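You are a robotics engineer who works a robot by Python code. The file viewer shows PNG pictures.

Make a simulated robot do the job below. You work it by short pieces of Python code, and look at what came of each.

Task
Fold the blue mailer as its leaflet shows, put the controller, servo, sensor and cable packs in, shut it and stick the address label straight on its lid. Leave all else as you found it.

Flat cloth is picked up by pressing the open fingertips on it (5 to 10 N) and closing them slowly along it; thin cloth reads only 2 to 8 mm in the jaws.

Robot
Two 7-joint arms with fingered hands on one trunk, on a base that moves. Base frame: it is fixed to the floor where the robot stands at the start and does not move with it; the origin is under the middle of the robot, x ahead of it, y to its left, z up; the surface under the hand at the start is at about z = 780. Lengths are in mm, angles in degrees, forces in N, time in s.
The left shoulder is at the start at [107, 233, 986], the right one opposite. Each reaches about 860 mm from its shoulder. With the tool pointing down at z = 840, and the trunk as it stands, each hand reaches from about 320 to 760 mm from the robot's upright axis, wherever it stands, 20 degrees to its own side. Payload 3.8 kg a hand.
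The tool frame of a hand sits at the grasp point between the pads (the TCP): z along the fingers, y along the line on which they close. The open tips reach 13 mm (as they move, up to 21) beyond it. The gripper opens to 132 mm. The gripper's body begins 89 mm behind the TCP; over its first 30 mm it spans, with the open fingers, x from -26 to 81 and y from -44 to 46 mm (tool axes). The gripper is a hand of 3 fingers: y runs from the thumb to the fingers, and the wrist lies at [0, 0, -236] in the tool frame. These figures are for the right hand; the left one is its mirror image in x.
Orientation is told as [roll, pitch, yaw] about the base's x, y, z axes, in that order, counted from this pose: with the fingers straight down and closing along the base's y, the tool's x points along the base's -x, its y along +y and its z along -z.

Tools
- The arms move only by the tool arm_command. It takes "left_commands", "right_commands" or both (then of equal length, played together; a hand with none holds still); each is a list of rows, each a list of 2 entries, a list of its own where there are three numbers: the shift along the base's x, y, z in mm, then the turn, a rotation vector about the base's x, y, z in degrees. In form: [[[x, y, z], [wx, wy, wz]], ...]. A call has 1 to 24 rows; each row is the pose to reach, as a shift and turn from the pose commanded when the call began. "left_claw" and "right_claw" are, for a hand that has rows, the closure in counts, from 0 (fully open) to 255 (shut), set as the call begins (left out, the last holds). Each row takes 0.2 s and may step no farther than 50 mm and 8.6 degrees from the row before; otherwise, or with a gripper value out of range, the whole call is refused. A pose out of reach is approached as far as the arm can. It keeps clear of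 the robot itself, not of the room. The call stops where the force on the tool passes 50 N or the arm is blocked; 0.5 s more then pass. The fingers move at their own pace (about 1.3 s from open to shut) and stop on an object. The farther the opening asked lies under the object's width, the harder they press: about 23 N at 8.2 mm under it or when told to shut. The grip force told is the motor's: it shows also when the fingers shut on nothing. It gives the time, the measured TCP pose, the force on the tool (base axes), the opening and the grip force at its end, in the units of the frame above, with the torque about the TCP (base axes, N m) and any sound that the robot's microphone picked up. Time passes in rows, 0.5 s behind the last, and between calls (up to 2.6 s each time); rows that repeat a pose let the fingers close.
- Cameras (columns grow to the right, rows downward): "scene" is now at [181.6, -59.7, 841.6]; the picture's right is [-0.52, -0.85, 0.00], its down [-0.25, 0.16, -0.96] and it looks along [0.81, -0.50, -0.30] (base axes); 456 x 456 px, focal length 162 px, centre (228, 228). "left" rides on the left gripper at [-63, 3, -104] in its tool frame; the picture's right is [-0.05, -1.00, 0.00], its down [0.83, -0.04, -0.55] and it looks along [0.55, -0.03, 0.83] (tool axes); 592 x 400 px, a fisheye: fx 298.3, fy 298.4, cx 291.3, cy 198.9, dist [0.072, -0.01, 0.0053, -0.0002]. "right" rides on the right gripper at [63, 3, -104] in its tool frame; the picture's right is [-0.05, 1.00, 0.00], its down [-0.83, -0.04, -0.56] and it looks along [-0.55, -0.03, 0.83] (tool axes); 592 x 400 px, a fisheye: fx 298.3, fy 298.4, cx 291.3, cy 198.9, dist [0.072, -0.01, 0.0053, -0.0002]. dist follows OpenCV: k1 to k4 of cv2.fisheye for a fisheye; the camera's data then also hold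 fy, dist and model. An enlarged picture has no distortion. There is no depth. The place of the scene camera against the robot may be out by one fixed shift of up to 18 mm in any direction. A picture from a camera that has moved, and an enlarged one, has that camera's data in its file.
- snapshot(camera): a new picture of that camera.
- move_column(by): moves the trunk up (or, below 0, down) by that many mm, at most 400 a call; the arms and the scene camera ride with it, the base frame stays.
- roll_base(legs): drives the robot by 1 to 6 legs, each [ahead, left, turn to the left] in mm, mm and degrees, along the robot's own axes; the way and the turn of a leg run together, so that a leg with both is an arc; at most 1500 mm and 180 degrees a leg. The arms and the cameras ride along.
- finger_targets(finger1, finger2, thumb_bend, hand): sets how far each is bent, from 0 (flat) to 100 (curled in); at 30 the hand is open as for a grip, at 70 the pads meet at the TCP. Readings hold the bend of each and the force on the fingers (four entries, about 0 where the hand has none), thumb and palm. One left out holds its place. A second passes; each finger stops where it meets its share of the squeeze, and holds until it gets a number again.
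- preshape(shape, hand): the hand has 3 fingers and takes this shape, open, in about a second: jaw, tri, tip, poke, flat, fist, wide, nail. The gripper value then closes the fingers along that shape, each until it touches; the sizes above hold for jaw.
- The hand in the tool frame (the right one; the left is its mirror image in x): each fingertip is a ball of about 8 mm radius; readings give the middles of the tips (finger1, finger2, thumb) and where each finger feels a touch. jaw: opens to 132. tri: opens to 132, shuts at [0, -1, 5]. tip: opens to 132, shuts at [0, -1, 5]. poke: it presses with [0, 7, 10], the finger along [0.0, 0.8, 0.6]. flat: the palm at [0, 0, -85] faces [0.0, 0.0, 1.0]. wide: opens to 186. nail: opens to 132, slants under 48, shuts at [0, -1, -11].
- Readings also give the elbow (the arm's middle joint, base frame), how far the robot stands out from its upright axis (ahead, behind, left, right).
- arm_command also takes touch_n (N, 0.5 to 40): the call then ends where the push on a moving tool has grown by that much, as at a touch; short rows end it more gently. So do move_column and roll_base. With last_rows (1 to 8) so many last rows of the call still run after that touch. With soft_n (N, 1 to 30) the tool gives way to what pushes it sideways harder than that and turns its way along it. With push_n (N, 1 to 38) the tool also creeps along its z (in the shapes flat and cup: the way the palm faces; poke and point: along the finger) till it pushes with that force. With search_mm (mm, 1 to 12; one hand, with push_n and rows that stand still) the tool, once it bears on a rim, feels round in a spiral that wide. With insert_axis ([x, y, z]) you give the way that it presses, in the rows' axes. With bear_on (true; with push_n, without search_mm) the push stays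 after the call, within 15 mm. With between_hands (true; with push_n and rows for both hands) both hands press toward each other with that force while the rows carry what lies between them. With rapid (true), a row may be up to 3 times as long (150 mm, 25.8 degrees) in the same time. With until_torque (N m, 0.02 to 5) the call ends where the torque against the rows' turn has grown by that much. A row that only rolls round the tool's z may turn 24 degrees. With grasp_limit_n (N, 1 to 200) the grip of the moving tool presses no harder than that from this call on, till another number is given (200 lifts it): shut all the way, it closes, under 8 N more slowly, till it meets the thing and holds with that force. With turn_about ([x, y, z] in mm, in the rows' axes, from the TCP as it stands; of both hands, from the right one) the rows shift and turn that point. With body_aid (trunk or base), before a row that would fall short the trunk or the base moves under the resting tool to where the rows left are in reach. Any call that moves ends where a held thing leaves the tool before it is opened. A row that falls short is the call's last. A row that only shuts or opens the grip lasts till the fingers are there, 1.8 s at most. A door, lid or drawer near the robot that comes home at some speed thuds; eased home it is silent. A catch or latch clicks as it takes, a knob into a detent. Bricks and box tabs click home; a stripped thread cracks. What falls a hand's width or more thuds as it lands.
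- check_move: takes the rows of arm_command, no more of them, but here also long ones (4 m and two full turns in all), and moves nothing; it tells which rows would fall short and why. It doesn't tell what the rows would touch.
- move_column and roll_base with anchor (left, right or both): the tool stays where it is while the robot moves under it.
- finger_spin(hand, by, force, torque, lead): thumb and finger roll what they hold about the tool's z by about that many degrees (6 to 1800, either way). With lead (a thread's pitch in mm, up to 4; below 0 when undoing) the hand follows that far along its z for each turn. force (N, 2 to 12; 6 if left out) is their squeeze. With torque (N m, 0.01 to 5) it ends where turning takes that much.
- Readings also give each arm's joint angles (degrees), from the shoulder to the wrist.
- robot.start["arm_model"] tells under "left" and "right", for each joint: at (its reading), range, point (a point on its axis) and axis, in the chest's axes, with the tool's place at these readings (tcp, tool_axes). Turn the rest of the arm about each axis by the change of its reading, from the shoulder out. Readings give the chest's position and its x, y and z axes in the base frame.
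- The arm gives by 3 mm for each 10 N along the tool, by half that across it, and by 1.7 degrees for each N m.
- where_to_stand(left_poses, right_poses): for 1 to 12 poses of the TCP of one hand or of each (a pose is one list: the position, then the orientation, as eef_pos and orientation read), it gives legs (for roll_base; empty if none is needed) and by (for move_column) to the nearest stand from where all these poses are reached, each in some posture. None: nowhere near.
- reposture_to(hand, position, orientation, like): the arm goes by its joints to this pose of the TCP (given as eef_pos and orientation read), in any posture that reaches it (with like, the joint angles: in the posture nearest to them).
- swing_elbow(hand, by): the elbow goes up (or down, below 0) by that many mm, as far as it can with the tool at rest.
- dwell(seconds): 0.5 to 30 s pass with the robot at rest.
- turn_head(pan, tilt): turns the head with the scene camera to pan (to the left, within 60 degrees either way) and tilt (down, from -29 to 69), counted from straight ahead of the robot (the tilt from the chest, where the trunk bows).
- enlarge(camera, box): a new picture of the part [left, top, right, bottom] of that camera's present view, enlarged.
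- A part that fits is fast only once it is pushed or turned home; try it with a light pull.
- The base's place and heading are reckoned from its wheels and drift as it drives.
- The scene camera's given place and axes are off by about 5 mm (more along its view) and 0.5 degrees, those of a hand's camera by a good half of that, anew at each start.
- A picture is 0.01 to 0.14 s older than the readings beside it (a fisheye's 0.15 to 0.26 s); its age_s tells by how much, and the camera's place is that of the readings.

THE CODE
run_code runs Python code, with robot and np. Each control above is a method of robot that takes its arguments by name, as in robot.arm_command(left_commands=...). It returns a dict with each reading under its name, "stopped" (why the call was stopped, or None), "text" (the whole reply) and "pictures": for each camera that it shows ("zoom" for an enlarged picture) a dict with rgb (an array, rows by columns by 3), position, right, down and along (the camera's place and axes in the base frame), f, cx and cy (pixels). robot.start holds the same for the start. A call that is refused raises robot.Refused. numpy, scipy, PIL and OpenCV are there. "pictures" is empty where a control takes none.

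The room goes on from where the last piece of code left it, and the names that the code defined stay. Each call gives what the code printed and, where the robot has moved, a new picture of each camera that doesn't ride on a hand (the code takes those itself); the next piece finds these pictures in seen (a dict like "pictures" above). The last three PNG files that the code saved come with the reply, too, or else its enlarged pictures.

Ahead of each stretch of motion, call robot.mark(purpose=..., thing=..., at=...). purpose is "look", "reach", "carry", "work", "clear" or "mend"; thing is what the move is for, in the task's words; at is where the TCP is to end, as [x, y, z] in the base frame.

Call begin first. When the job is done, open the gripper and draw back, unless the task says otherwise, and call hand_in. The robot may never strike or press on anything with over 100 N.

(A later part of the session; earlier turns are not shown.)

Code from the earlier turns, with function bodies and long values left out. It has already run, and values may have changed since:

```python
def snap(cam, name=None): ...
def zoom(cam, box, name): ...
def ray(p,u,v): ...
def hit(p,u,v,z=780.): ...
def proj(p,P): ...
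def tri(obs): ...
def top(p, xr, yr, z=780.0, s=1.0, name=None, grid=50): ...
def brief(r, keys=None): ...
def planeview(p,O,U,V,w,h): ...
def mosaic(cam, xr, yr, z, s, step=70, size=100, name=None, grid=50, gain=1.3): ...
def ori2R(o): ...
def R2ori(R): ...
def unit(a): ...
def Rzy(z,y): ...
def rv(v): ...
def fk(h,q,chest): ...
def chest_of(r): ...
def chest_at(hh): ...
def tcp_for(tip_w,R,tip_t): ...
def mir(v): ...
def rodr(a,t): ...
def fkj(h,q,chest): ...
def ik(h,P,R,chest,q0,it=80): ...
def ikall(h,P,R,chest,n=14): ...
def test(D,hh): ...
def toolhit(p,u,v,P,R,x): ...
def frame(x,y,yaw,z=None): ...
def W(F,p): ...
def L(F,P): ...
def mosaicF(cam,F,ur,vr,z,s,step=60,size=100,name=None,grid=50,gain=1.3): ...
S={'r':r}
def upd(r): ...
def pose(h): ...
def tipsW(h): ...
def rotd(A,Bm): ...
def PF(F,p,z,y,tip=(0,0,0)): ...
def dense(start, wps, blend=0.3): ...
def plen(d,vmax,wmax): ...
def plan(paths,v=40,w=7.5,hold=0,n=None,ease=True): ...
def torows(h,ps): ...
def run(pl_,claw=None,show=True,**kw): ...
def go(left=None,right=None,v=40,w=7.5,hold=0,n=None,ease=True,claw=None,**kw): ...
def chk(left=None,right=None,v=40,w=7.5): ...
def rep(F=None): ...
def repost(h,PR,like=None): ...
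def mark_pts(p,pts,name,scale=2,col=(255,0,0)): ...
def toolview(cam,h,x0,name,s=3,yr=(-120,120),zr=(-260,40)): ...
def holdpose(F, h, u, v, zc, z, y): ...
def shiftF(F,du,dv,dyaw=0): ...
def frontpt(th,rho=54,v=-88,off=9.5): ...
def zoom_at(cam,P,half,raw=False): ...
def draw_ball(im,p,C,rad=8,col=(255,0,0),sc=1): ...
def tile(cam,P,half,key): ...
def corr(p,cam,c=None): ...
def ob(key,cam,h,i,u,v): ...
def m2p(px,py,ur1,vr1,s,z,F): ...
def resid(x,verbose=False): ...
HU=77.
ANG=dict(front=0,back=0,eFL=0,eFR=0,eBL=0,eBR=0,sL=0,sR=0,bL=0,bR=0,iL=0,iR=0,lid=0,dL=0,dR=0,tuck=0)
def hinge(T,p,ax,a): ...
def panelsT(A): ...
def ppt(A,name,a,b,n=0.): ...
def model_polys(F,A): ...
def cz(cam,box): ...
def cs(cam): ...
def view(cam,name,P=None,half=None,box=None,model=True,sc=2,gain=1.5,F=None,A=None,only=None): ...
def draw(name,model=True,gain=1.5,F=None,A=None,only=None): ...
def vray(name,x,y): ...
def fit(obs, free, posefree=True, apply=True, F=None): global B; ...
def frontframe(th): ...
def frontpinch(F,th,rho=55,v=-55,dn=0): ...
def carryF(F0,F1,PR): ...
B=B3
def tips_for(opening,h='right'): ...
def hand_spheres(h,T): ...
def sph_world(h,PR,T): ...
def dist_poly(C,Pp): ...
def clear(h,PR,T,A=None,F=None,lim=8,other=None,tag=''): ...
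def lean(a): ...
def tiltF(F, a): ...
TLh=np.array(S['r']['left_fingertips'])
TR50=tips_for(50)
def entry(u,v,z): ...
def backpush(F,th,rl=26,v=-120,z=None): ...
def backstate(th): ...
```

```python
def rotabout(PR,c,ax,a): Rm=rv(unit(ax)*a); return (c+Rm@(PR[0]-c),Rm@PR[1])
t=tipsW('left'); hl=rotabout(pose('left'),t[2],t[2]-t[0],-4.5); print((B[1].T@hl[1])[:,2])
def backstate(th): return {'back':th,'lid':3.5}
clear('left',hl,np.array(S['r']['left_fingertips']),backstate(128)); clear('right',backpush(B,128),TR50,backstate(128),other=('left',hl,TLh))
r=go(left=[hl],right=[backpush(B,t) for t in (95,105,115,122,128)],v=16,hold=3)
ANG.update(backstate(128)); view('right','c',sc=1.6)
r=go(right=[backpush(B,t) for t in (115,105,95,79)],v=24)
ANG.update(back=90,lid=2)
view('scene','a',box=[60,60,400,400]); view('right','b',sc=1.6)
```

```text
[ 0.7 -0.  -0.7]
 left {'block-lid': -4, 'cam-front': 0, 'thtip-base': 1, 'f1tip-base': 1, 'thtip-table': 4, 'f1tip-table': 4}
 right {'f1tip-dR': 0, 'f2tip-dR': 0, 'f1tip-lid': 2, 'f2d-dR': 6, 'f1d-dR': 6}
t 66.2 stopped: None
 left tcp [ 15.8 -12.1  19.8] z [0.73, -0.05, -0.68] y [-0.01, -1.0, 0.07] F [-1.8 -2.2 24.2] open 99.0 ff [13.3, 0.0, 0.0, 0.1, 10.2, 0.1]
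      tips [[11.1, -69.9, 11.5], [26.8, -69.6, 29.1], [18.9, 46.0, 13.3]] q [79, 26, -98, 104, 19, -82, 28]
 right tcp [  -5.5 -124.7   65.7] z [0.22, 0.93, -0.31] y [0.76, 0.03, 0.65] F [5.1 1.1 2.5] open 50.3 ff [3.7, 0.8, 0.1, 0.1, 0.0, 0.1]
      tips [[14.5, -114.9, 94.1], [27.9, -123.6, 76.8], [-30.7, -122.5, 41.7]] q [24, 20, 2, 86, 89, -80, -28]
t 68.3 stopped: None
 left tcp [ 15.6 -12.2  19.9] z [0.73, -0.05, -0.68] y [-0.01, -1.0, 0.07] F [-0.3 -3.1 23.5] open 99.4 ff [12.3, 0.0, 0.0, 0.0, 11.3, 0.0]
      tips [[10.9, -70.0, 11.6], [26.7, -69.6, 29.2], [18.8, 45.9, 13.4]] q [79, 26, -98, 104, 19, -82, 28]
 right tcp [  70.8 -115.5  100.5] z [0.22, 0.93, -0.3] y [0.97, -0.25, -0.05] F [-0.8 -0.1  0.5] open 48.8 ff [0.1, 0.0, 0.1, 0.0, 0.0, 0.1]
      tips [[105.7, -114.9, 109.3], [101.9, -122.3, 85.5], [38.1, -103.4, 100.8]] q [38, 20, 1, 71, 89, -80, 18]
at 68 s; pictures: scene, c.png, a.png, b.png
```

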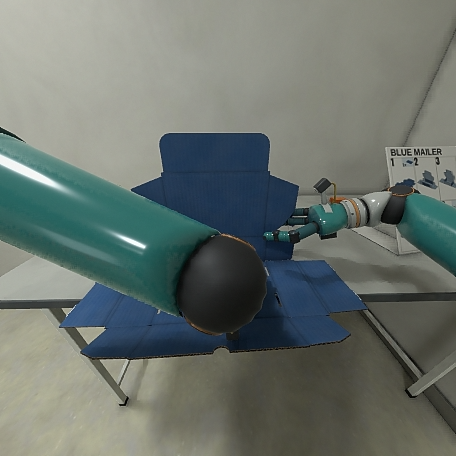

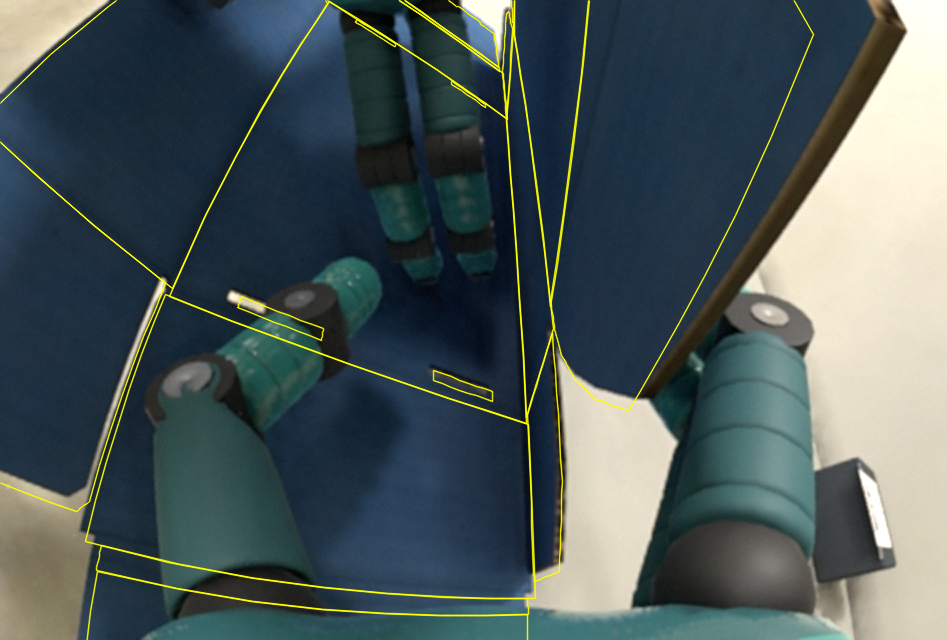

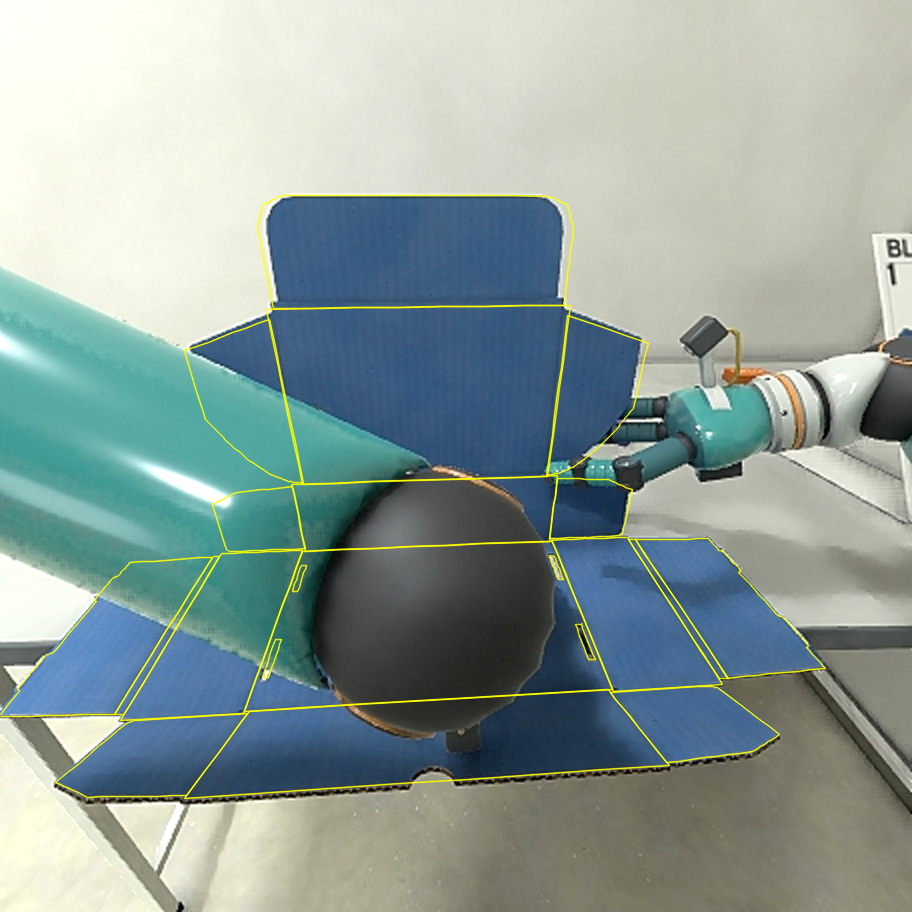

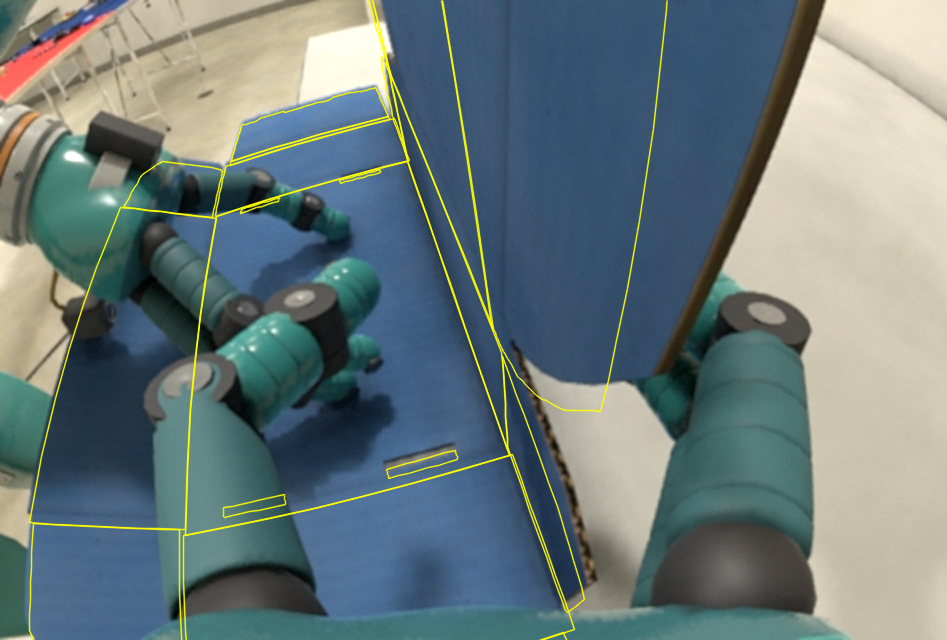

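```python
fit([('b',515,343,'back',152,-118),('b',592,580,'eBR',134,-190.5),('a',565,303,'lid',301,-109),('a',273,304,'lid',301,109),('a',642,340,'dR',272,-174),('b',665,370,'dR',217,-174),('a',556,567,'base',39.5,-114.3,1.5),('a',585,641,'base',-39.5,-114.3,1.5),('b',420,456,'base',39.5,-114.3,1.5),('a',824,668,'iR',-71,-276.5),('a',1,714,'iL',-71,276.5)],['back','lid'])
ANG['front']=30
hold10=holdpose(B,'left',30,22,11,lean(8),[0,-1,0])
def frontpush(th,rho=56,v=-75):
    r_,n_=frontframe(th); f=min(1,max(0,(th-30)/70))
    z=np.array([0.6,0.6,-0.5])*(1-f)+np.array([0.5,0.55,-0.65])*f
    return PF(B,np.array([-HU,v,1.5])+rho*r_-9.5*n_,z,[-0.4,0,-1],(12,25,5))
for th in (15,30,60,90,110,130):
    clear('right',frontpush(th),tips_for(34),{'front':max(th,30)},other=('left',hold10,TLh),tag=th)
clear('left',hold10,TLh,{'front':130})
```

```text
shift [ 0.4  1.  -0.2] {'back': np.float64(86.0), 'lid': np.float64(2.7)} res [1.  3.4 1.3 1.5 1.8 2.3 1.4 1.6 2.7 0.4 1.7]
box in table frame [-113.    -3.9] 2.2
15 right {}
30 right {'f1tip-front': 0, 'f2tip-front': 2, 'f1d-front': 5, 'f2d-front': 7, 'f1J3-front': 8}
60 right {'f1tip-front': 0, 'f1d-front': 8}
90 right {'f1tip-front': 0}
110 right {'f1tip-front': 0}
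130 right {'f1tip-front': 0, 'HAND thtip-f1p': 30}
 left {'thtip-base': -1, 'f1tip-base': 0, 'thtip-table': 2, 'f1tip-table': 3, 'f2tip-base': 4}
at 68 s; pictures: none, as the robot has not moved
```

```python
P,R=pose('right'); Pl,Rl=pose('left')
out=(P-R[:,2]*85+B[1]@np.array([-8,0,0]),R)
mid=PF(B,[-90,-230,105],[0.45,0.78,-0.42],[0.3,0,-1],(12,25,5))
pre=PF(B,[-178,-120,50],[0.58,0.62,-0.5],[-0.4,0,-1],(12,25,5))
pre2=PF(B,[-168,-92,8],[0.6,0.6,-0.5],[-0.4,0,-1],(12,25,5))
Rw=[out,mid,pre,pre2,frontpush(24)]
hA=holdpose(B,'left',28,18,30,lean(14),[0,-1,0]); hB=holdpose(B,'left',30,20,13,lean(8),[0,-1,0])
Lw=[(Pl+[0,0,22],Rl),hA,hB]
chk(left=Lw,right=Rw+[frontpush(t) for t in (60,90,134)])
for PR in Rw: clear('right',PR,tips_for(40),other=('left',hA,TLh))
robot.mark(purpose="reach", thing="front wall of the blue mailer", at=Rw[-1][0].round().tolist())
pl_=plan({'left':Lw,'right':Rw},v=40)
run({h:ps[:4] for h,ps in pl_.items()},show=False) if False else None
r=run(pl_)
view('scene','a',box=[60,60,400,400]); view('right','b',sc=1.6)
```

```text
25 rows; every row is in reach
left fingertips at the last pose, as now bent (base frame): [[331.0, -252.0, 781.0], [354.0, -249.0, 784.0], [323.0, -137.0, 782.0]]
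right fingertips at the last pose, as now bent (base frame): [[266.0, -308.0, 824.0], [249.0, -292.0, 830.0], [297.0, -276.0, 876.0]]
 right {}
 right {}
 right {}
 right {}
 right {}
t 74.0 stopped: None
 left tcp [33.8 21.2 17.3] z [0.13, -0.02, -0.99] y [-0.0, -1.0, 0.02] F [-2.4  4.5 23.7] open 99.3 ff [15.4, 0.1, 0.1, 0.0, 8.1, 0.0]
      tips [[22.5, -36.4, 12.8], [45.8, -36.8, 15.2], [34.1, 81.1, 12.1]] q [84, 31, -86, 82, 75, -70, -16]
 right tcp [-128.8  -67.    44.2] z [0.61, 0.61, -0.51] y [-0.54, -0.15, -0.83] F [-0.4  0.6  1. ] open 49.2 ff [0.0, 0.0, 0.0, 0.0, 0.0, 0.0]
      tips [[-135.8, -78.7, 11.0], [-150.6, -59.4, 17.6], [-107.9, -58.9, 71.0]] q [-12, -2, -10, 131, 37, -67, 151]
at 74 s; pictures: scene, a.png, b.png
```

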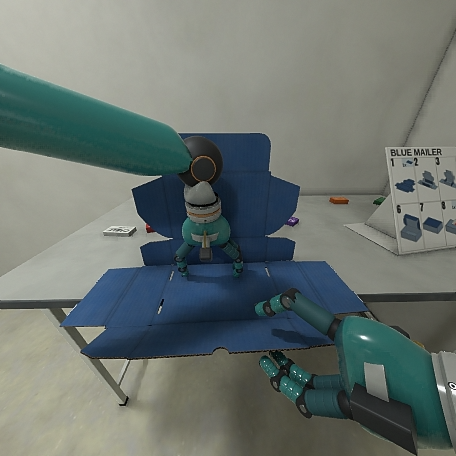

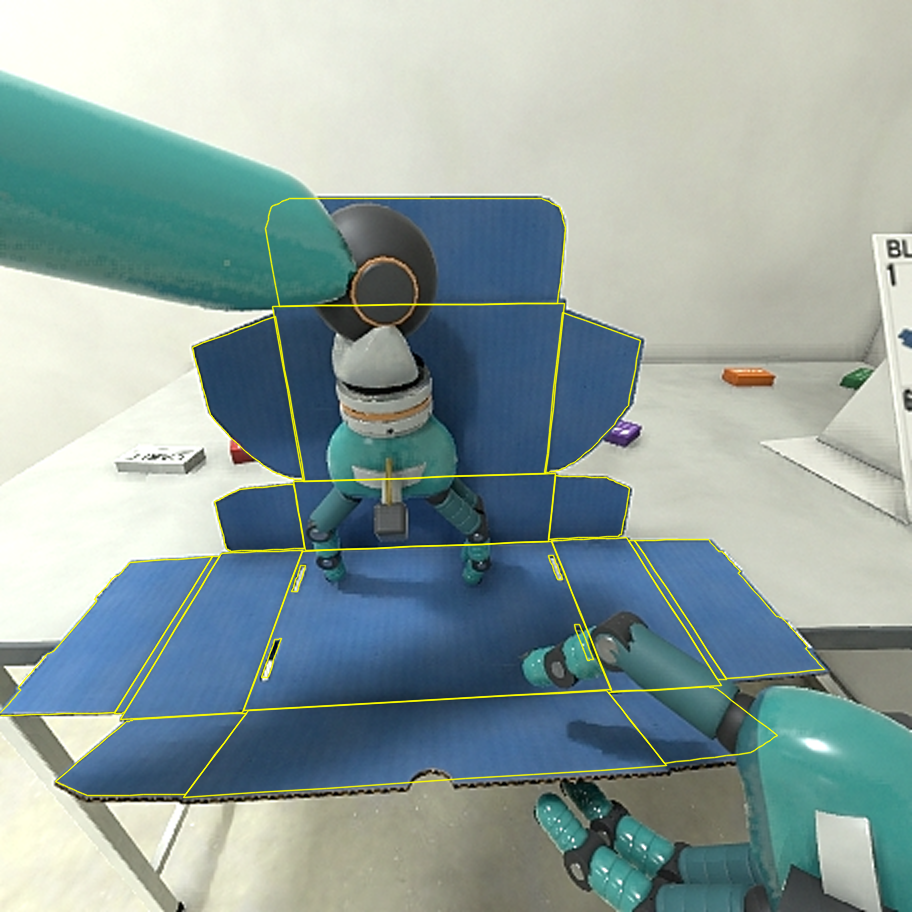

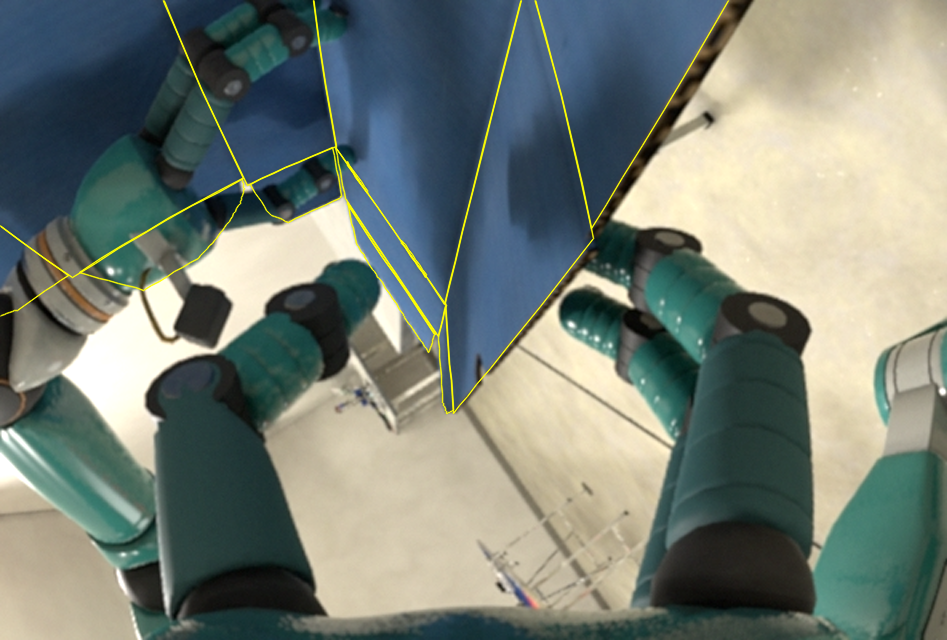

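```python
def cmdpose(h):
    P,R=pose(h); Fv=np.array(S['r'][h+'_wrist_force'],float)
    return (P-0.36*Fv if np.linalg.norm(Fv)>2.5 else P),R
def torows(h,ps):
    P,R=cmdpose(h); return [[(p-P).round(2).tolist(),rotd(R,A).round(3).tolist()] for p,A in ps]
def plan(paths,v=40,w=7.5,hold=0,n=None,ease=True):
    ds={h:dense(cmdpose(h),wp) for h,wp in paths.items()}; ss={h:plen(d,v,w) for h,d in ds.items()}
    Lm=max(s[-1] for s in ss.values())
    N=n or max(1,int(np.ceil(Lm+(1.0 if ease and Lm>1.5 else 0))))
    st=np.ones(N)
    if ease and N>=3: st[0]=st[-1]=0.5
    f=np.cumsum(st)/st.sum(); out={}
    for h in ds:
        idx=[min(len(ds[h])-1,int(np.searchsorted(ss[h],x*ss[h][-1]-1e-9))) for x in f]
        out[h]=[ds[h][i] for i in idx]+[ds[h][-1]]*hold
    return out
robot.mark(purpose="work", thing="front wall of the blue mailer", at=frontpush(133)[0].round().tolist())
r=go(right=[frontpush(t) for t in (35,50,65,80,95,108,120,133)],v=12,claw={'right':189},hold=2)
ANG['front']=133; view('right','c',sc=1.6)
r=go(right=[frontpush(t) for t in (115,95,72)],v=20)
ANG['front']=88
view('scene','a',box=[60,60,400,400]); view('right','b',sc=1.6)
```

```text
t 76.9 stopped: None
 left tcp [37.5 21.  17. ] z [0.13, -0.02, -0.99] y [-0.0, -1.0, 0.02] F [ 2.1  0.2 18.8] open 101.0 ff [8.3, 0.0, 0.0, 0.0, 10.5, 0.1]
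      tips [[26.1, -38.8, 11.7], [49.6, -37.0, 14.9], [37.7, 80.8, 12.0]] q [84, 31, -86, 82, 75, -70, -16]
 right tcp [-40.  -58.9  74.9] z [0.51, 0.56, -0.66] y [-0.65, -0.26, -0.72] F [-2.9  1.4  2.4] open 32.2 ff [4.3, 0.0, 0.1, 0.0, 0.1, 0.0]
      tips [[-44.0, -71.5, 56.0], [-60.1, -52.5, 56.5], [-21.2, -50.3, 91.2]] q [13, -7, -3, 122, 26, -89, 161]
t 78.4 stopped: None
 left tcp [37.4 20.5 16.9] z [0.13, -0.02, -0.99] y [-0.0, -1.0, 0.02] F [ 2.7 -1.3 19.7] open 100.1 ff [8.0, 0.0, 0.0, 0.0, 11.3, 0.1]
      tips [[26.1, -39.3, 11.6], [49.5, -37.5, 14.8], [37.6, 80.3, 11.9]] q [84, 31, -86, 82, 75, -70, -16]
 right tcp [-97.2 -64.3  75.2] z [0.55, 0.58, -0.6] y [-0.6, -0.22, -0.77] F [-0.6  0.   0. ] open 33.8 ff [0.1, 0.0, 0.0, 0.1, 0.1, 0.1]
      tips [[-102.5, -76.0, 50.2], [-115.9, -56.8, 55.9], [-79.3, -56.7, 93.1]] q [0, -4, -8, 133, 29, -83, 160]
at 78 s; pictures: scene, c.png, a.png, b.png
```

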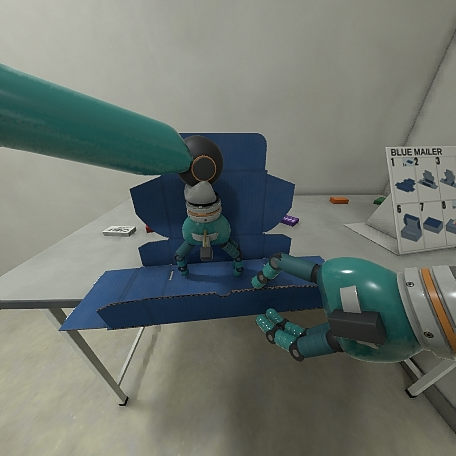

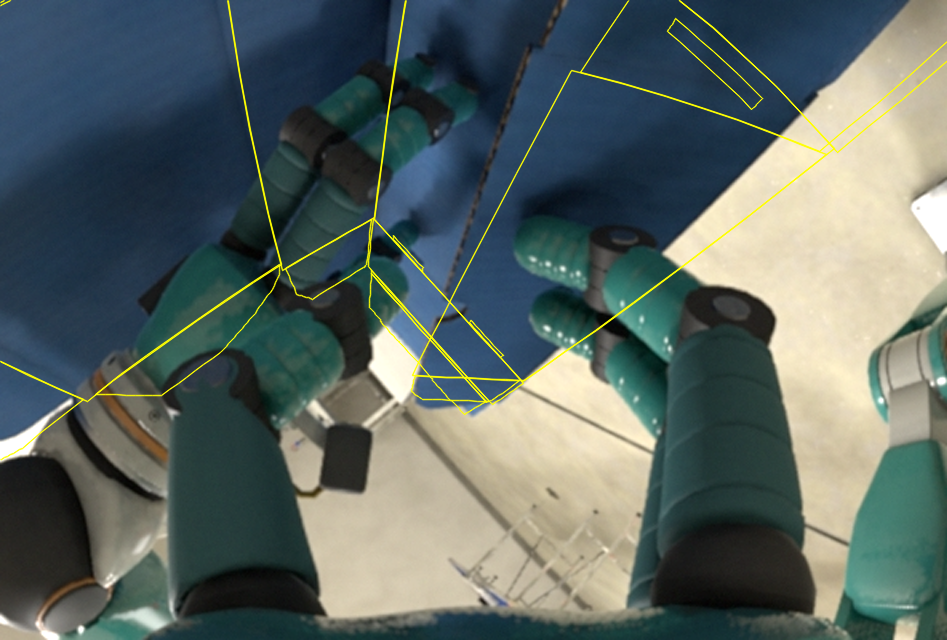

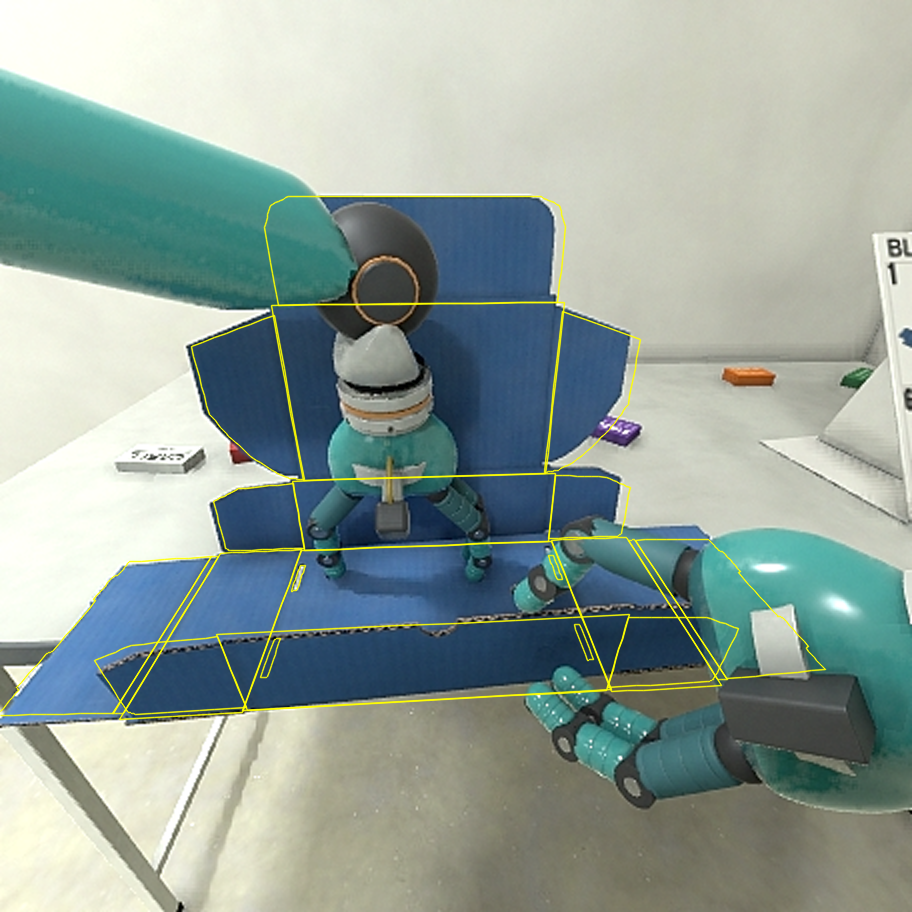

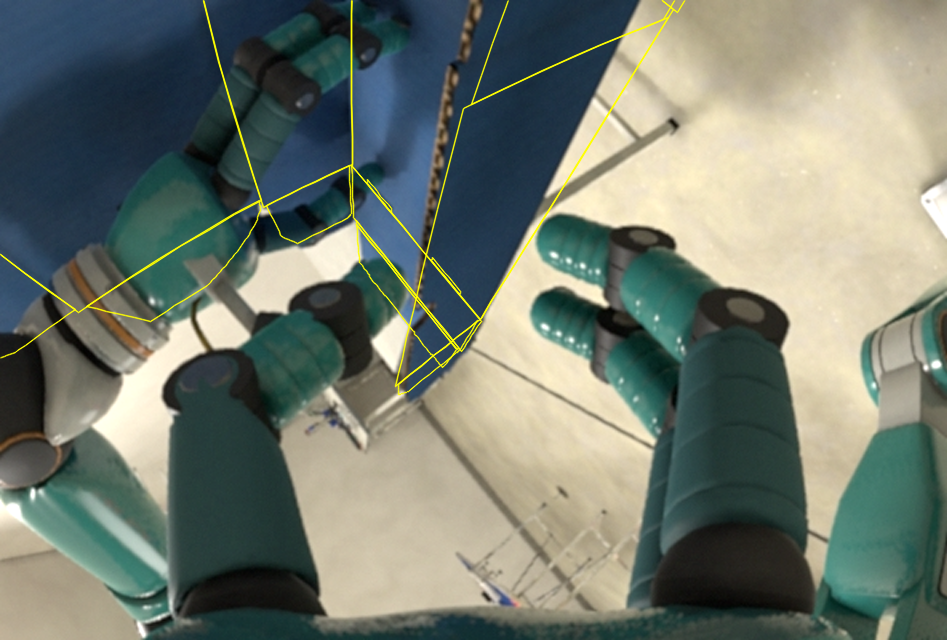

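```python
Bprev=B
fit([('b',453,66,'front',-151.5,-118),('a',103,669,'eFL',-134,190.5),('a',125,722,'sL',-78.3,197),('a',124,563,'iL',71,276.5),('a',699,527,'iR',71,-276.5),('a',556,296,'lid',301,-109),('a',271,306,'lid',301,109),('a',630,331,'dR',272,-174),('a',188,346,'dL',272,174),('a',297,577,'base',39.5,114.3,1.5),('a',437,627,'front',-151.5,0),('a',622,478,'eBR',134,-190.5),('a',211,503,'eBL',134,190.5)],['front','back','lid'])
fit([('c',530,45,'front',-151.5,-118),('c',447,308,'front',-151.5,-10)],['front'],posefree=False,apply=False)
draw('a'); draw('b')
```

```text
shift [ 6.4 -2.1  2.4] {'front': np.float64(82.9), 'back': np.float64(85.9), 'lid': np.float64(1.5)} res [0.3 2.6 0.5 2.2 2.1 2.1 1.5 2.6 1.2 1.9 1.5 1.2 0.8]
box in table frame [-106.5   -5.7] 4.6
shift [0. 0. 0.] {'front': np.float64(124.6)} res [3.2 2. ]
at 78 s; pictures: a.png, b.png
```

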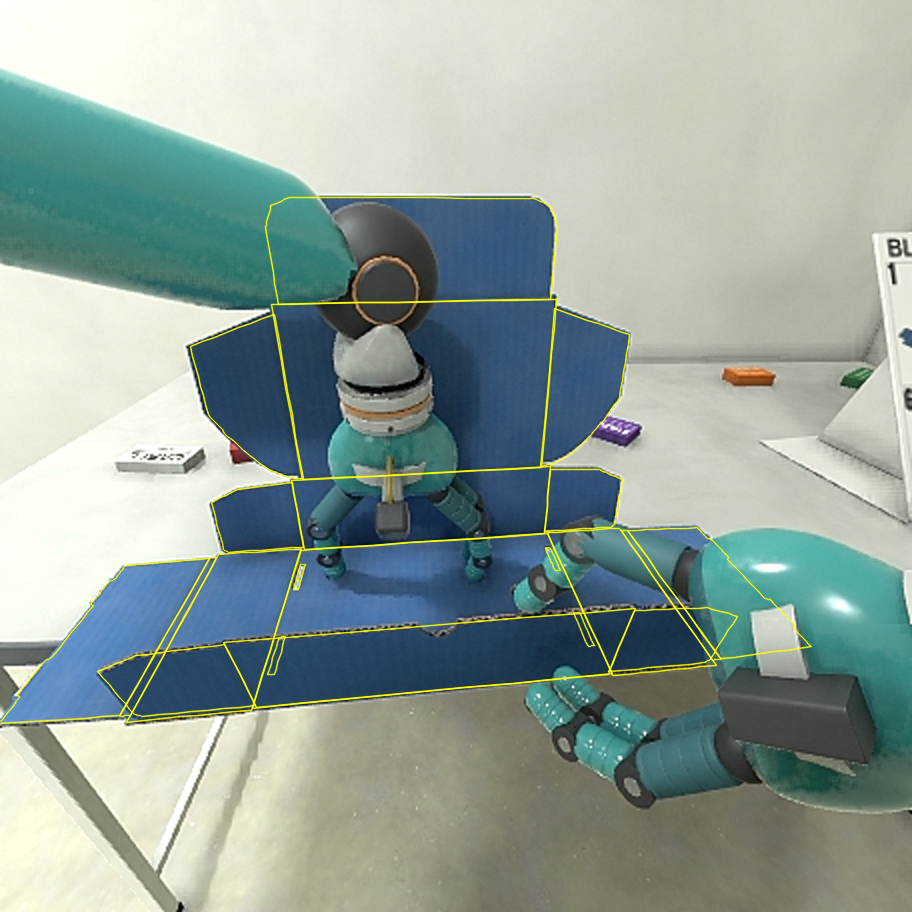

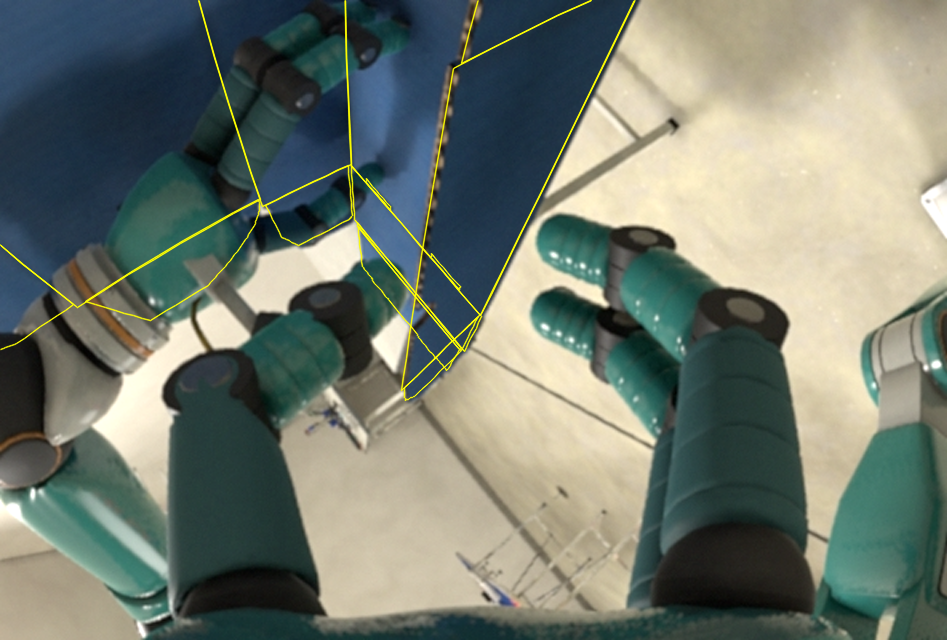

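```python
P,R=cmdpose('left')
pl_=plan({'right':[frontpush(t,v=-62) for t in (90,108,122,136)]},v=14,hold=2); N=len(pl_['right'])
pl_['left']=[(P+[0,0,-1.5],R)]+[(P+[0,0,-3],R)]*(N-1)
r=run(pl_)
ANG['front']=135; view('right','c',sc=1.6)
r=go(right=[frontpush(t,v=-66) for t in (115,95,72)],v=24)
ANG['front']=90
view('scene','a',box=[60,60,400,400]); view('right','b',sc=1.6)
```

```text
t 80.6 stopped: None
 left tcp [30.9 21.3 16.2] z [0.13, -0.02, -0.99] y [-0.05, -1.0, 0.02] F [-0.3  0.6 24.5] open 100.0 ff [11.9, 0.0, 0.0, 0.0, 12.7, 0.0]
      tips [[16.5, -37.5, 11.1], [40.5, -37.2, 14.1], [33.8, 81.0, 11.2]] q [84, 31, -87, 81, 76, -69, -16]
 right tcp [-38.8 -48.9  71.7] z [0.5, 0.56, -0.66] y [-0.65, -0.26, -0.71] F [-6.  -0.9  2. ] open 33.4 ff [6.0, 0.1, 0.1, 0.0, 0.1, 0.0]
      tips [[-45.1, -62.0, 48.8], [-59.1, -42.6, 53.5], [-19.9, -40.2, 87.8]] q [16, -6, -3, 119, 27, -89, 160]
t 82.6 stopped: None
 left tcp [31.  21.5 16.3] z [0.13, -0.02, -0.99] y [-0.04, -1.0, 0.02] F [-0.2  0.5 26.1] open 99.1 ff [12.1, 0.0, 0.1, 0.0, 13.2, 0.1]
      tips [[17.3, -36.2, 10.5], [40.6, -36.9, 14.1], [33.3, 80.4, 11.3]] q [84, 31, -87, 81, 76, -69, -16]
 right tcp [-100.8  -52.2   75.7] z [0.55, 0.58, -0.6] y [-0.6, -0.22, -0.77] F [ 0.4 -0.5  1. ] open 33.9 ff [0.0, 0.0, 0.0, 0.1, 0.0, 0.0]
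      tips [[-106.6, -64.0, 51.1], [-119.6, -44.8, 56.3], [-83.1, -44.5, 93.6]] q [2, -5, -6, 130, 31, -85, 157]
at 83 s; pictures: scene, c.png, a.png, b.png
```

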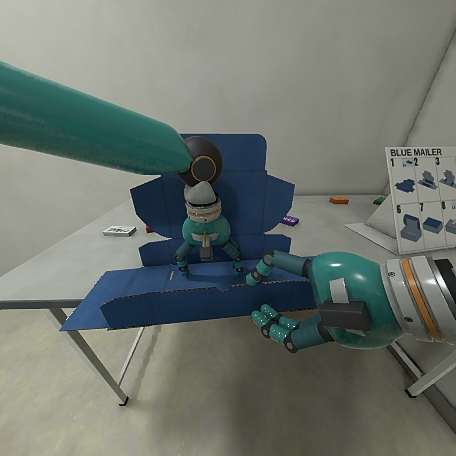

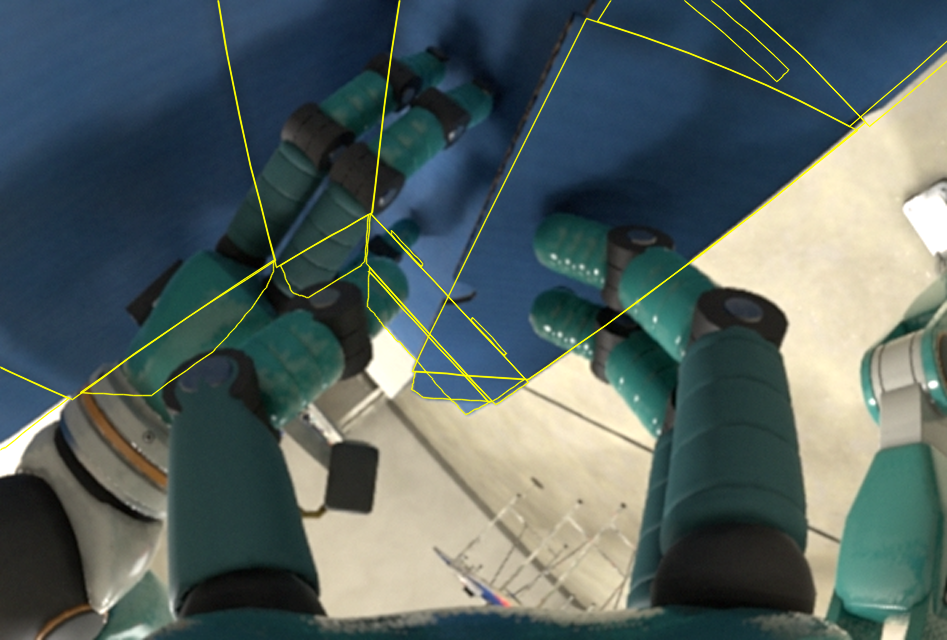

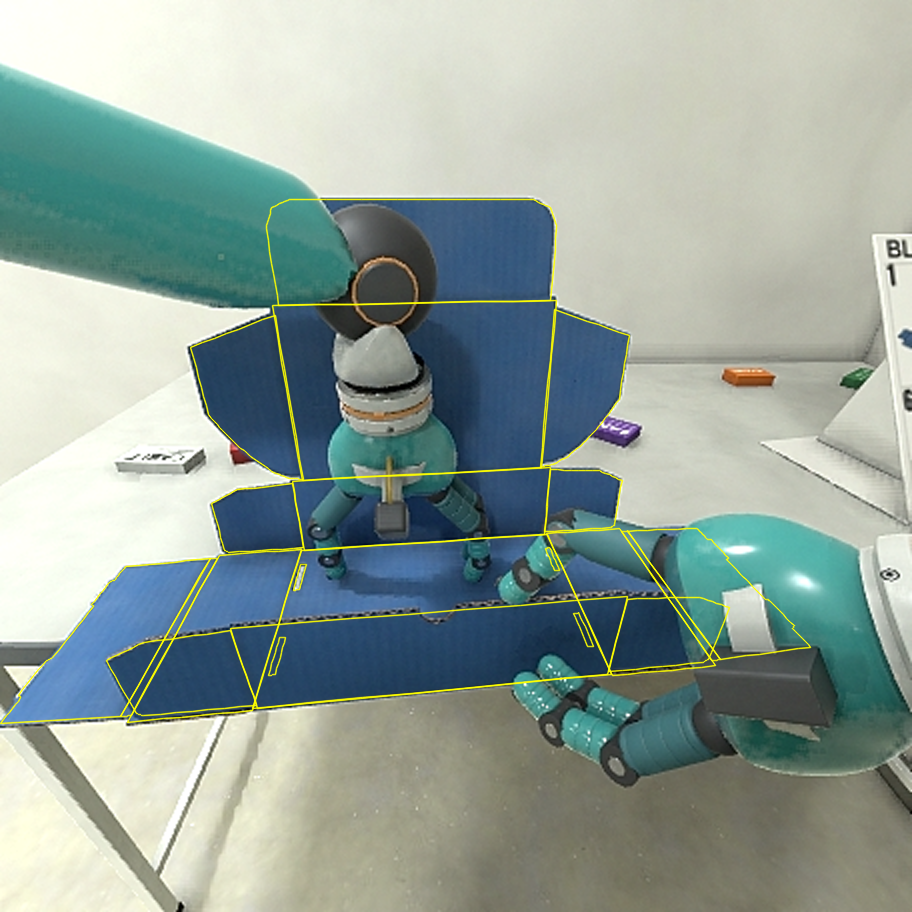

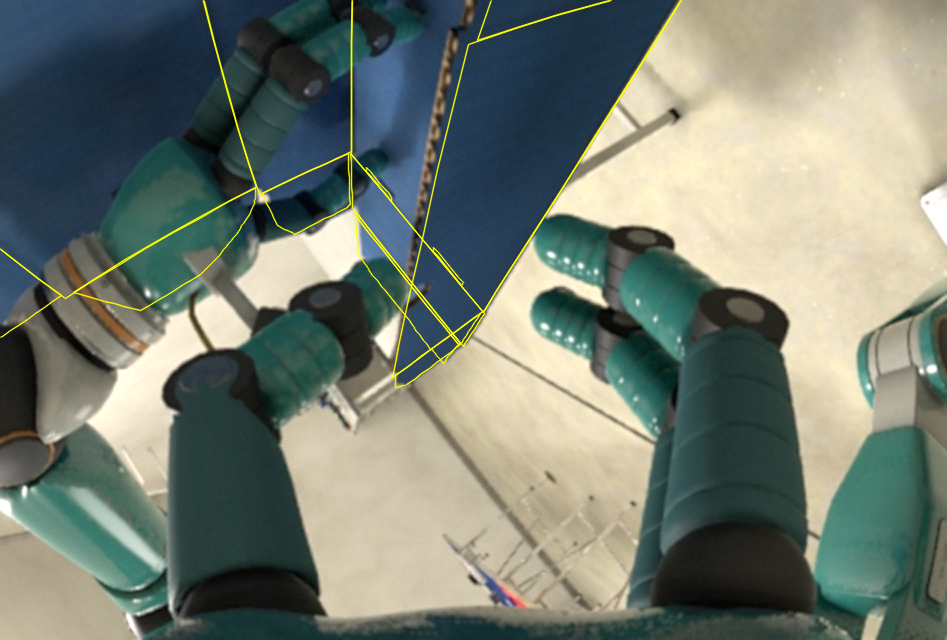

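```python
fit([('b',452,32,'front',-151.5,-118),('a',106,660,'eFL',-134,190.5),('a',127,722,'sL',-78.3,197),('a',124,565,'iL',71,276.5),('a',555,297,'lid',301,-109),('a',272,306,'lid',301,109),('a',630,333,'dR',272,-174),('a',188,347,'dL',272,174),('a',298,577,'base',39.5,114.3,1.5),('a',621,479,'eBR',134,-190.5),('a',211,504,'eBL',134,190.5)],['front','back','lid'])
def earpose(s,vv,zc=36,u=1.5):   # s=-1 right, +1 left
    return PF(B,[u,s*vv,zc],[0,-s*0.87,-0.5],[1,0,0],(0,0,5))
P,R=pose('right')
Rw=[(P-R[:,2]*55+B[1]@np.array([-12,0,0]),R),PF(B,[-125,-215,115],[0.3,0.78,-0.55],[0.35,-0.5,-0.7]),earpose(-1,232,72)]
chk(right=Rw+[earpose(-1,160),earpose(-1,90)])
hl=('left',pose('left'),np.array(S['r']['left_fingertips']))
for PR in plan({'right':Rw})['right'][::2]: clear('right',PR,tips_for(132),other=hl)
clear('right',earpose(-1,160),tips_for(46),{'eFR':56,'eBR':56},other=hl); clear('right',earpose(-1,90),tips_for(46),{'eFR':132,'eBR':132},other=hl); clear(*hl,{'eFR':135,'eBR':135})
```

```text
shift [1.  0.  0.3] {'front': np.float64(90.8), 'back': np.float64(87.3), 'lid': np.float64(-0.1)} res [0.9 0.9 0.3 1.3 2.1 1.1 2.2 0.7 1.2 0.5 0.7]
box in table frame [-105.5   -5.6] 4.9
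25 rows; every row is in reach
right fingertips at the last pose, as now bent (base frame): [[357.0, -301.0, 827.0], [359.0, -312.0, 807.0], [308.0, -319.0, 817.0]]
 right {}
 right {}
 right {}
 right {}
 right {}
 right {}
 right {}
 right {}
 right {}
 right {}
 right {}
 right {'f1tip-eBR': -6, 'thtip-eFR': 0, 'f1d-eBR': 5, 'f2tip-eBR': 5}
 right {'f1tip-eBR': -4, 'f1d-eBR': 0, 'thtip-eFR': 1, 'f1J3-eBR': 2, 'thd-eFR': 4, 'f2tip-eBR': 5, 'thJ3-eFR': 6, 'f2d-eBR': 8, 'HAND f1tip-f2J3': 29}
 left {'f1tip-base': 0, 'thtip-base': 0, 'f1tip-table': 3, 'f2tip-base': 3, 'thtip-table': 3}
at 83 s; pictures: scene
```

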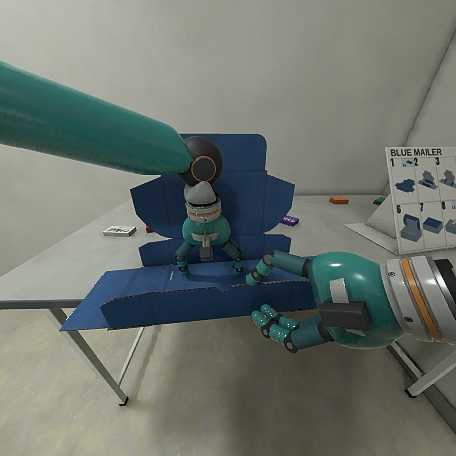

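```python
def earpose(s,vv,zc=36,u=1.5,yaw=0.): 
    return PF(B,[u,s*vv,zc],[yaw,-s*0.87,-0.5],[1,0,0],(0,0,5))
robot.mark(purpose="reach", thing="right ears of the blue mailer", at=earpose(-1,160)[0].round().tolist())
Rw[-1]=earpose(-1,225,66)
go(right=Rw,v=45,w=8.2,claw={'right':0},show=False)
r=upd(robot.preshape(shape='wide',hand='right')); rep(); print(r['right_fingertips'],r['right_bend'])
view('scene','a',box=[116,100,456,440]); view('right','b',sc=1.6)
```

```text
t 87.8 stopped: None
 left tcp [30.  20.9 16.5] z [0.13, -0.02, -0.99] y [-0.05, -1.0, 0.02] F [-0.7  0.2 25.2] open 98.8 ff [13.1, 0.1, 0.0, 0.0, 12.2, 0.1]
      tips [[16.7, -36.5, 11.0], [39.2, -37.6, 14.4], [32.8, 79.7, 11.4]] q [84, 31, -87, 82, 76, -69, -16]
 right tcp [   3.3 -231.    69.5] z [0.01, 0.87, -0.5] y [1.0, -0.0, 0.0] F [-0.5 -0.4 -0.4] open 185.1 ff [0.1, 0.0, 0.0, 0.0, 0.0, 0.1]
      tips [[104.0, -235.5, 86.0], [104.6, -248.5, 65.4], [-98.3, -243.1, 76.9]] q [42, 30, 4, 58, 86, -103, -1]
[[12.1, 100.8, -11.6], [-12.2, 101.4, -12.6], [0.3, -101.5, -14.7]] [3.0, 2.0, 0.0]
at 88 s; pictures: scene, a.png, b.png
```

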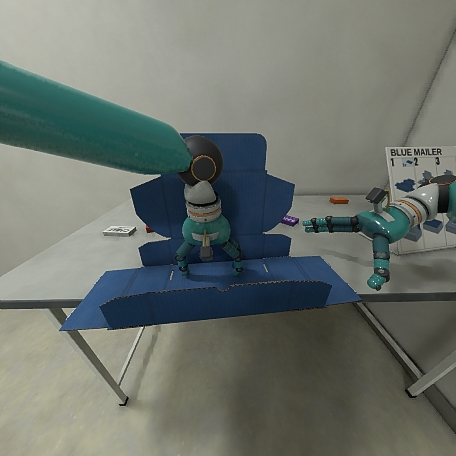

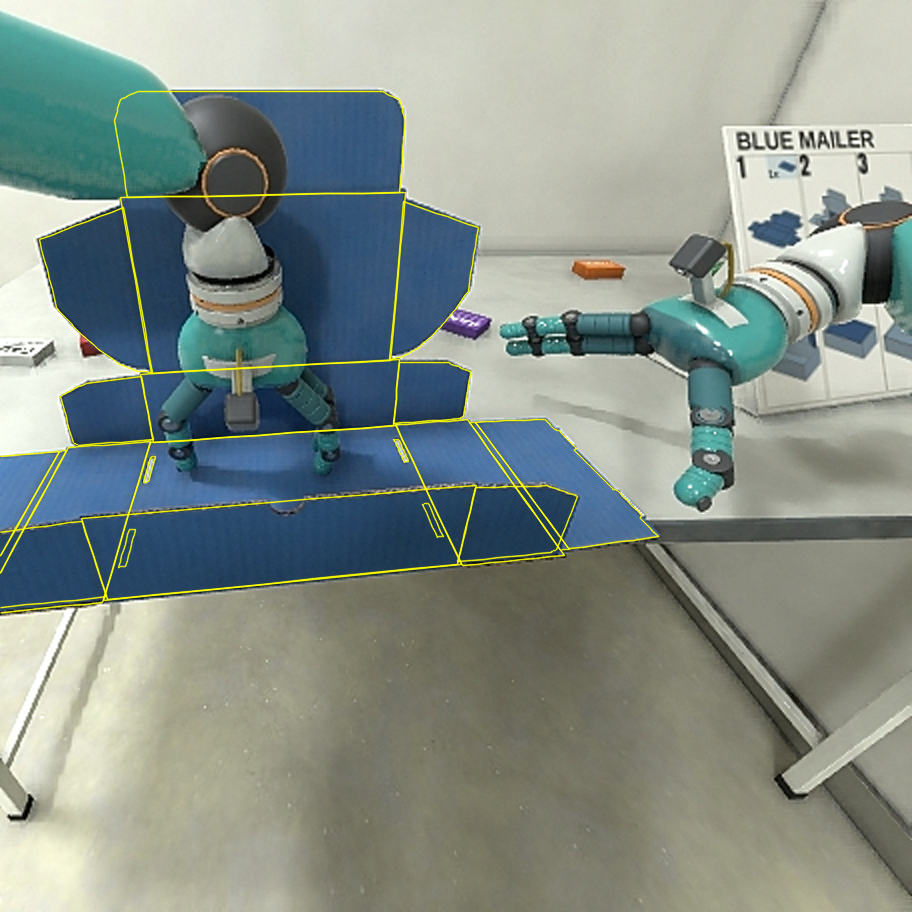

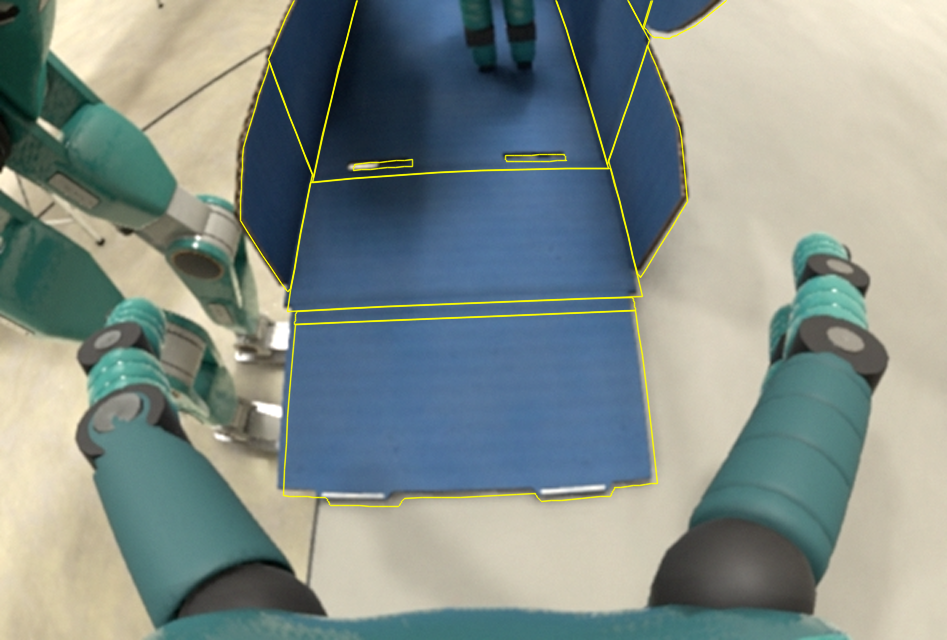

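```python
robot.mark(purpose="work", thing="right ears of the blue mailer", at=earpose(-1,93)[0].round().tolist())
go(right=[earpose(-1,157,35)],v=25,show=False)
e=earpose(-1,157,35)
r=run({'right':[e]*5+plan({'right':[earpose(-1,135,36,yaw=0.04)]},n=3)['right']},claw={'right':192})
print(r['right_fingertips'])
ANG.update(eFR=80,eBR=80); view('right','b',sc=1.6)
```

```text
t 91.4 stopped: None
 left tcp [30.4 20.  18.1] z [0.12, -0.03, -0.99] y [-0.05, -1.0, 0.02] F [ 0.2  1.4 26.4] open 98.9 ff [13.7, 0.1, 0.0, 0.1, 11.6, 0.1]
      tips [[17.1, -37.4, 12.8], [39.6, -38.5, 16.1], [33.6, 79.7, 12.4]] q [84, 32, -87, 82, 76, -69, -16]
 right tcp [  -2.2 -143.9   39.4] z [0.02, 0.87, -0.49] y [1.0, -0.02, 0.01] F [ -4.6 -10.5   2.2] open 113.5 ff [3.8, 0.1, 0.1, 0.0, 11.1, 0.1]
      tips [[58.6, -131.6, 45.3], [42.7, -144.2, 26.1], [-74.7, -139.3, 36.4]] q [38, 22, 0, 68, 82, -95, 4]
[[11.2, 60.7, 8.9], [-11.7, 44.8, 7.1], [-0.3, -72.6, 4.2]]
at 92 s; pictures: scene, b.png
```

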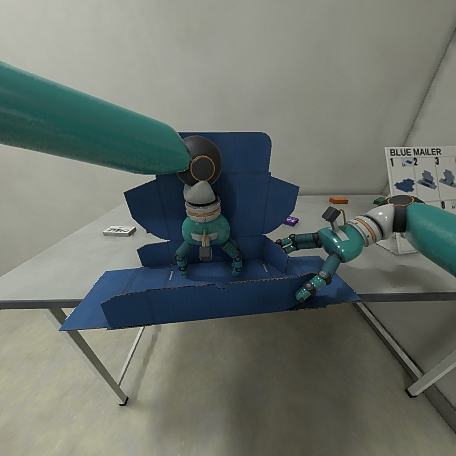

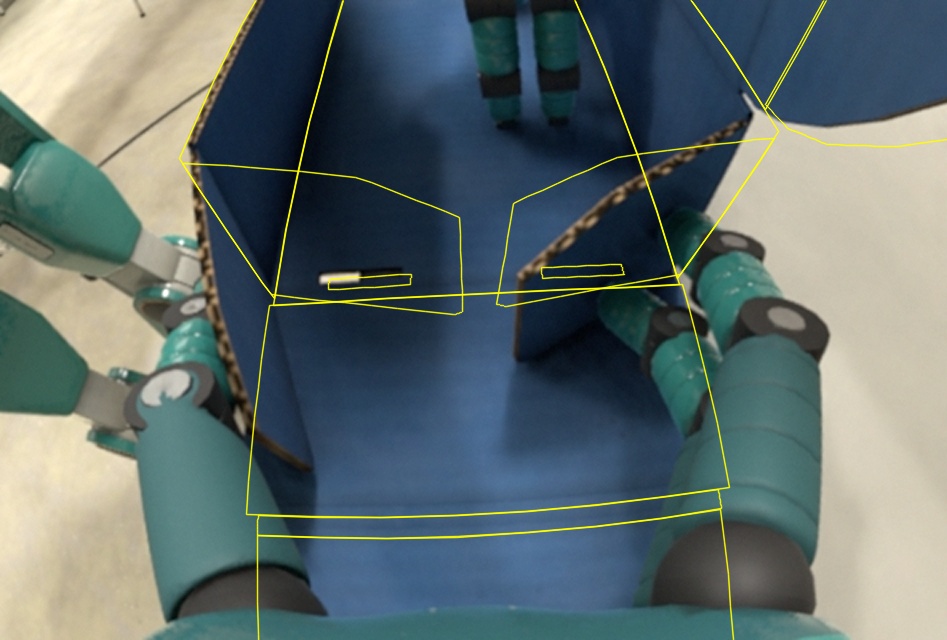

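```python
view('scene','a',box=[250,215,370,335],model=False); view('right','b',box=[40,120,260,340],model=False,sc=1.5)
r=upd(robot.dwell(seconds=0.5)); rep(); print(r['right_fingertips'],r['right_touch'],r['right_finger_force'],r['right_bend'])
```

```text
t 92.0 stopped: None
 left tcp [31.1 21.  18.1] z [0.13, -0.03, -0.99] y [-0.05, -1.0, 0.02] F [ 2.1  2.7 25.7] open 98.9 ff [15.2, 0.0, 0.0, 0.0, 10.5, 0.1]
      tips [[17.8, -36.4, 12.9], [40.3, -37.5, 16.3], [34.2, 80.7, 12.2]] q [84, 32, -87, 82, 76, -68, -16]
 right tcp [  -3.  -142.8   39. ] z [0.02, 0.87, -0.49] y [1.0, -0.01, 0.01] F [ -7.3 -10.8   3.1] open 109.1 ff [3.7, 0.0, 0.1, 0.0, 13.1, 0.0]
      tips [[58.6, -130.4, 46.3], [43.1, -143.4, 25.6], [-74.3, -137.1, 35.9]] q [38, 22, 0, 68, 82, -95, 5]
[[12.4, 61.5, 8.2], [-12.0, 46.0, 6.8], [0.2, -71.4, 5.3]] [[14.0, 58.9, 12.0], None, [0.5, -65.3, 7.4]] 17.6 [37.0, 47.0, 34.0]
at 92 s; pictures: scene, a.png, b.png
```

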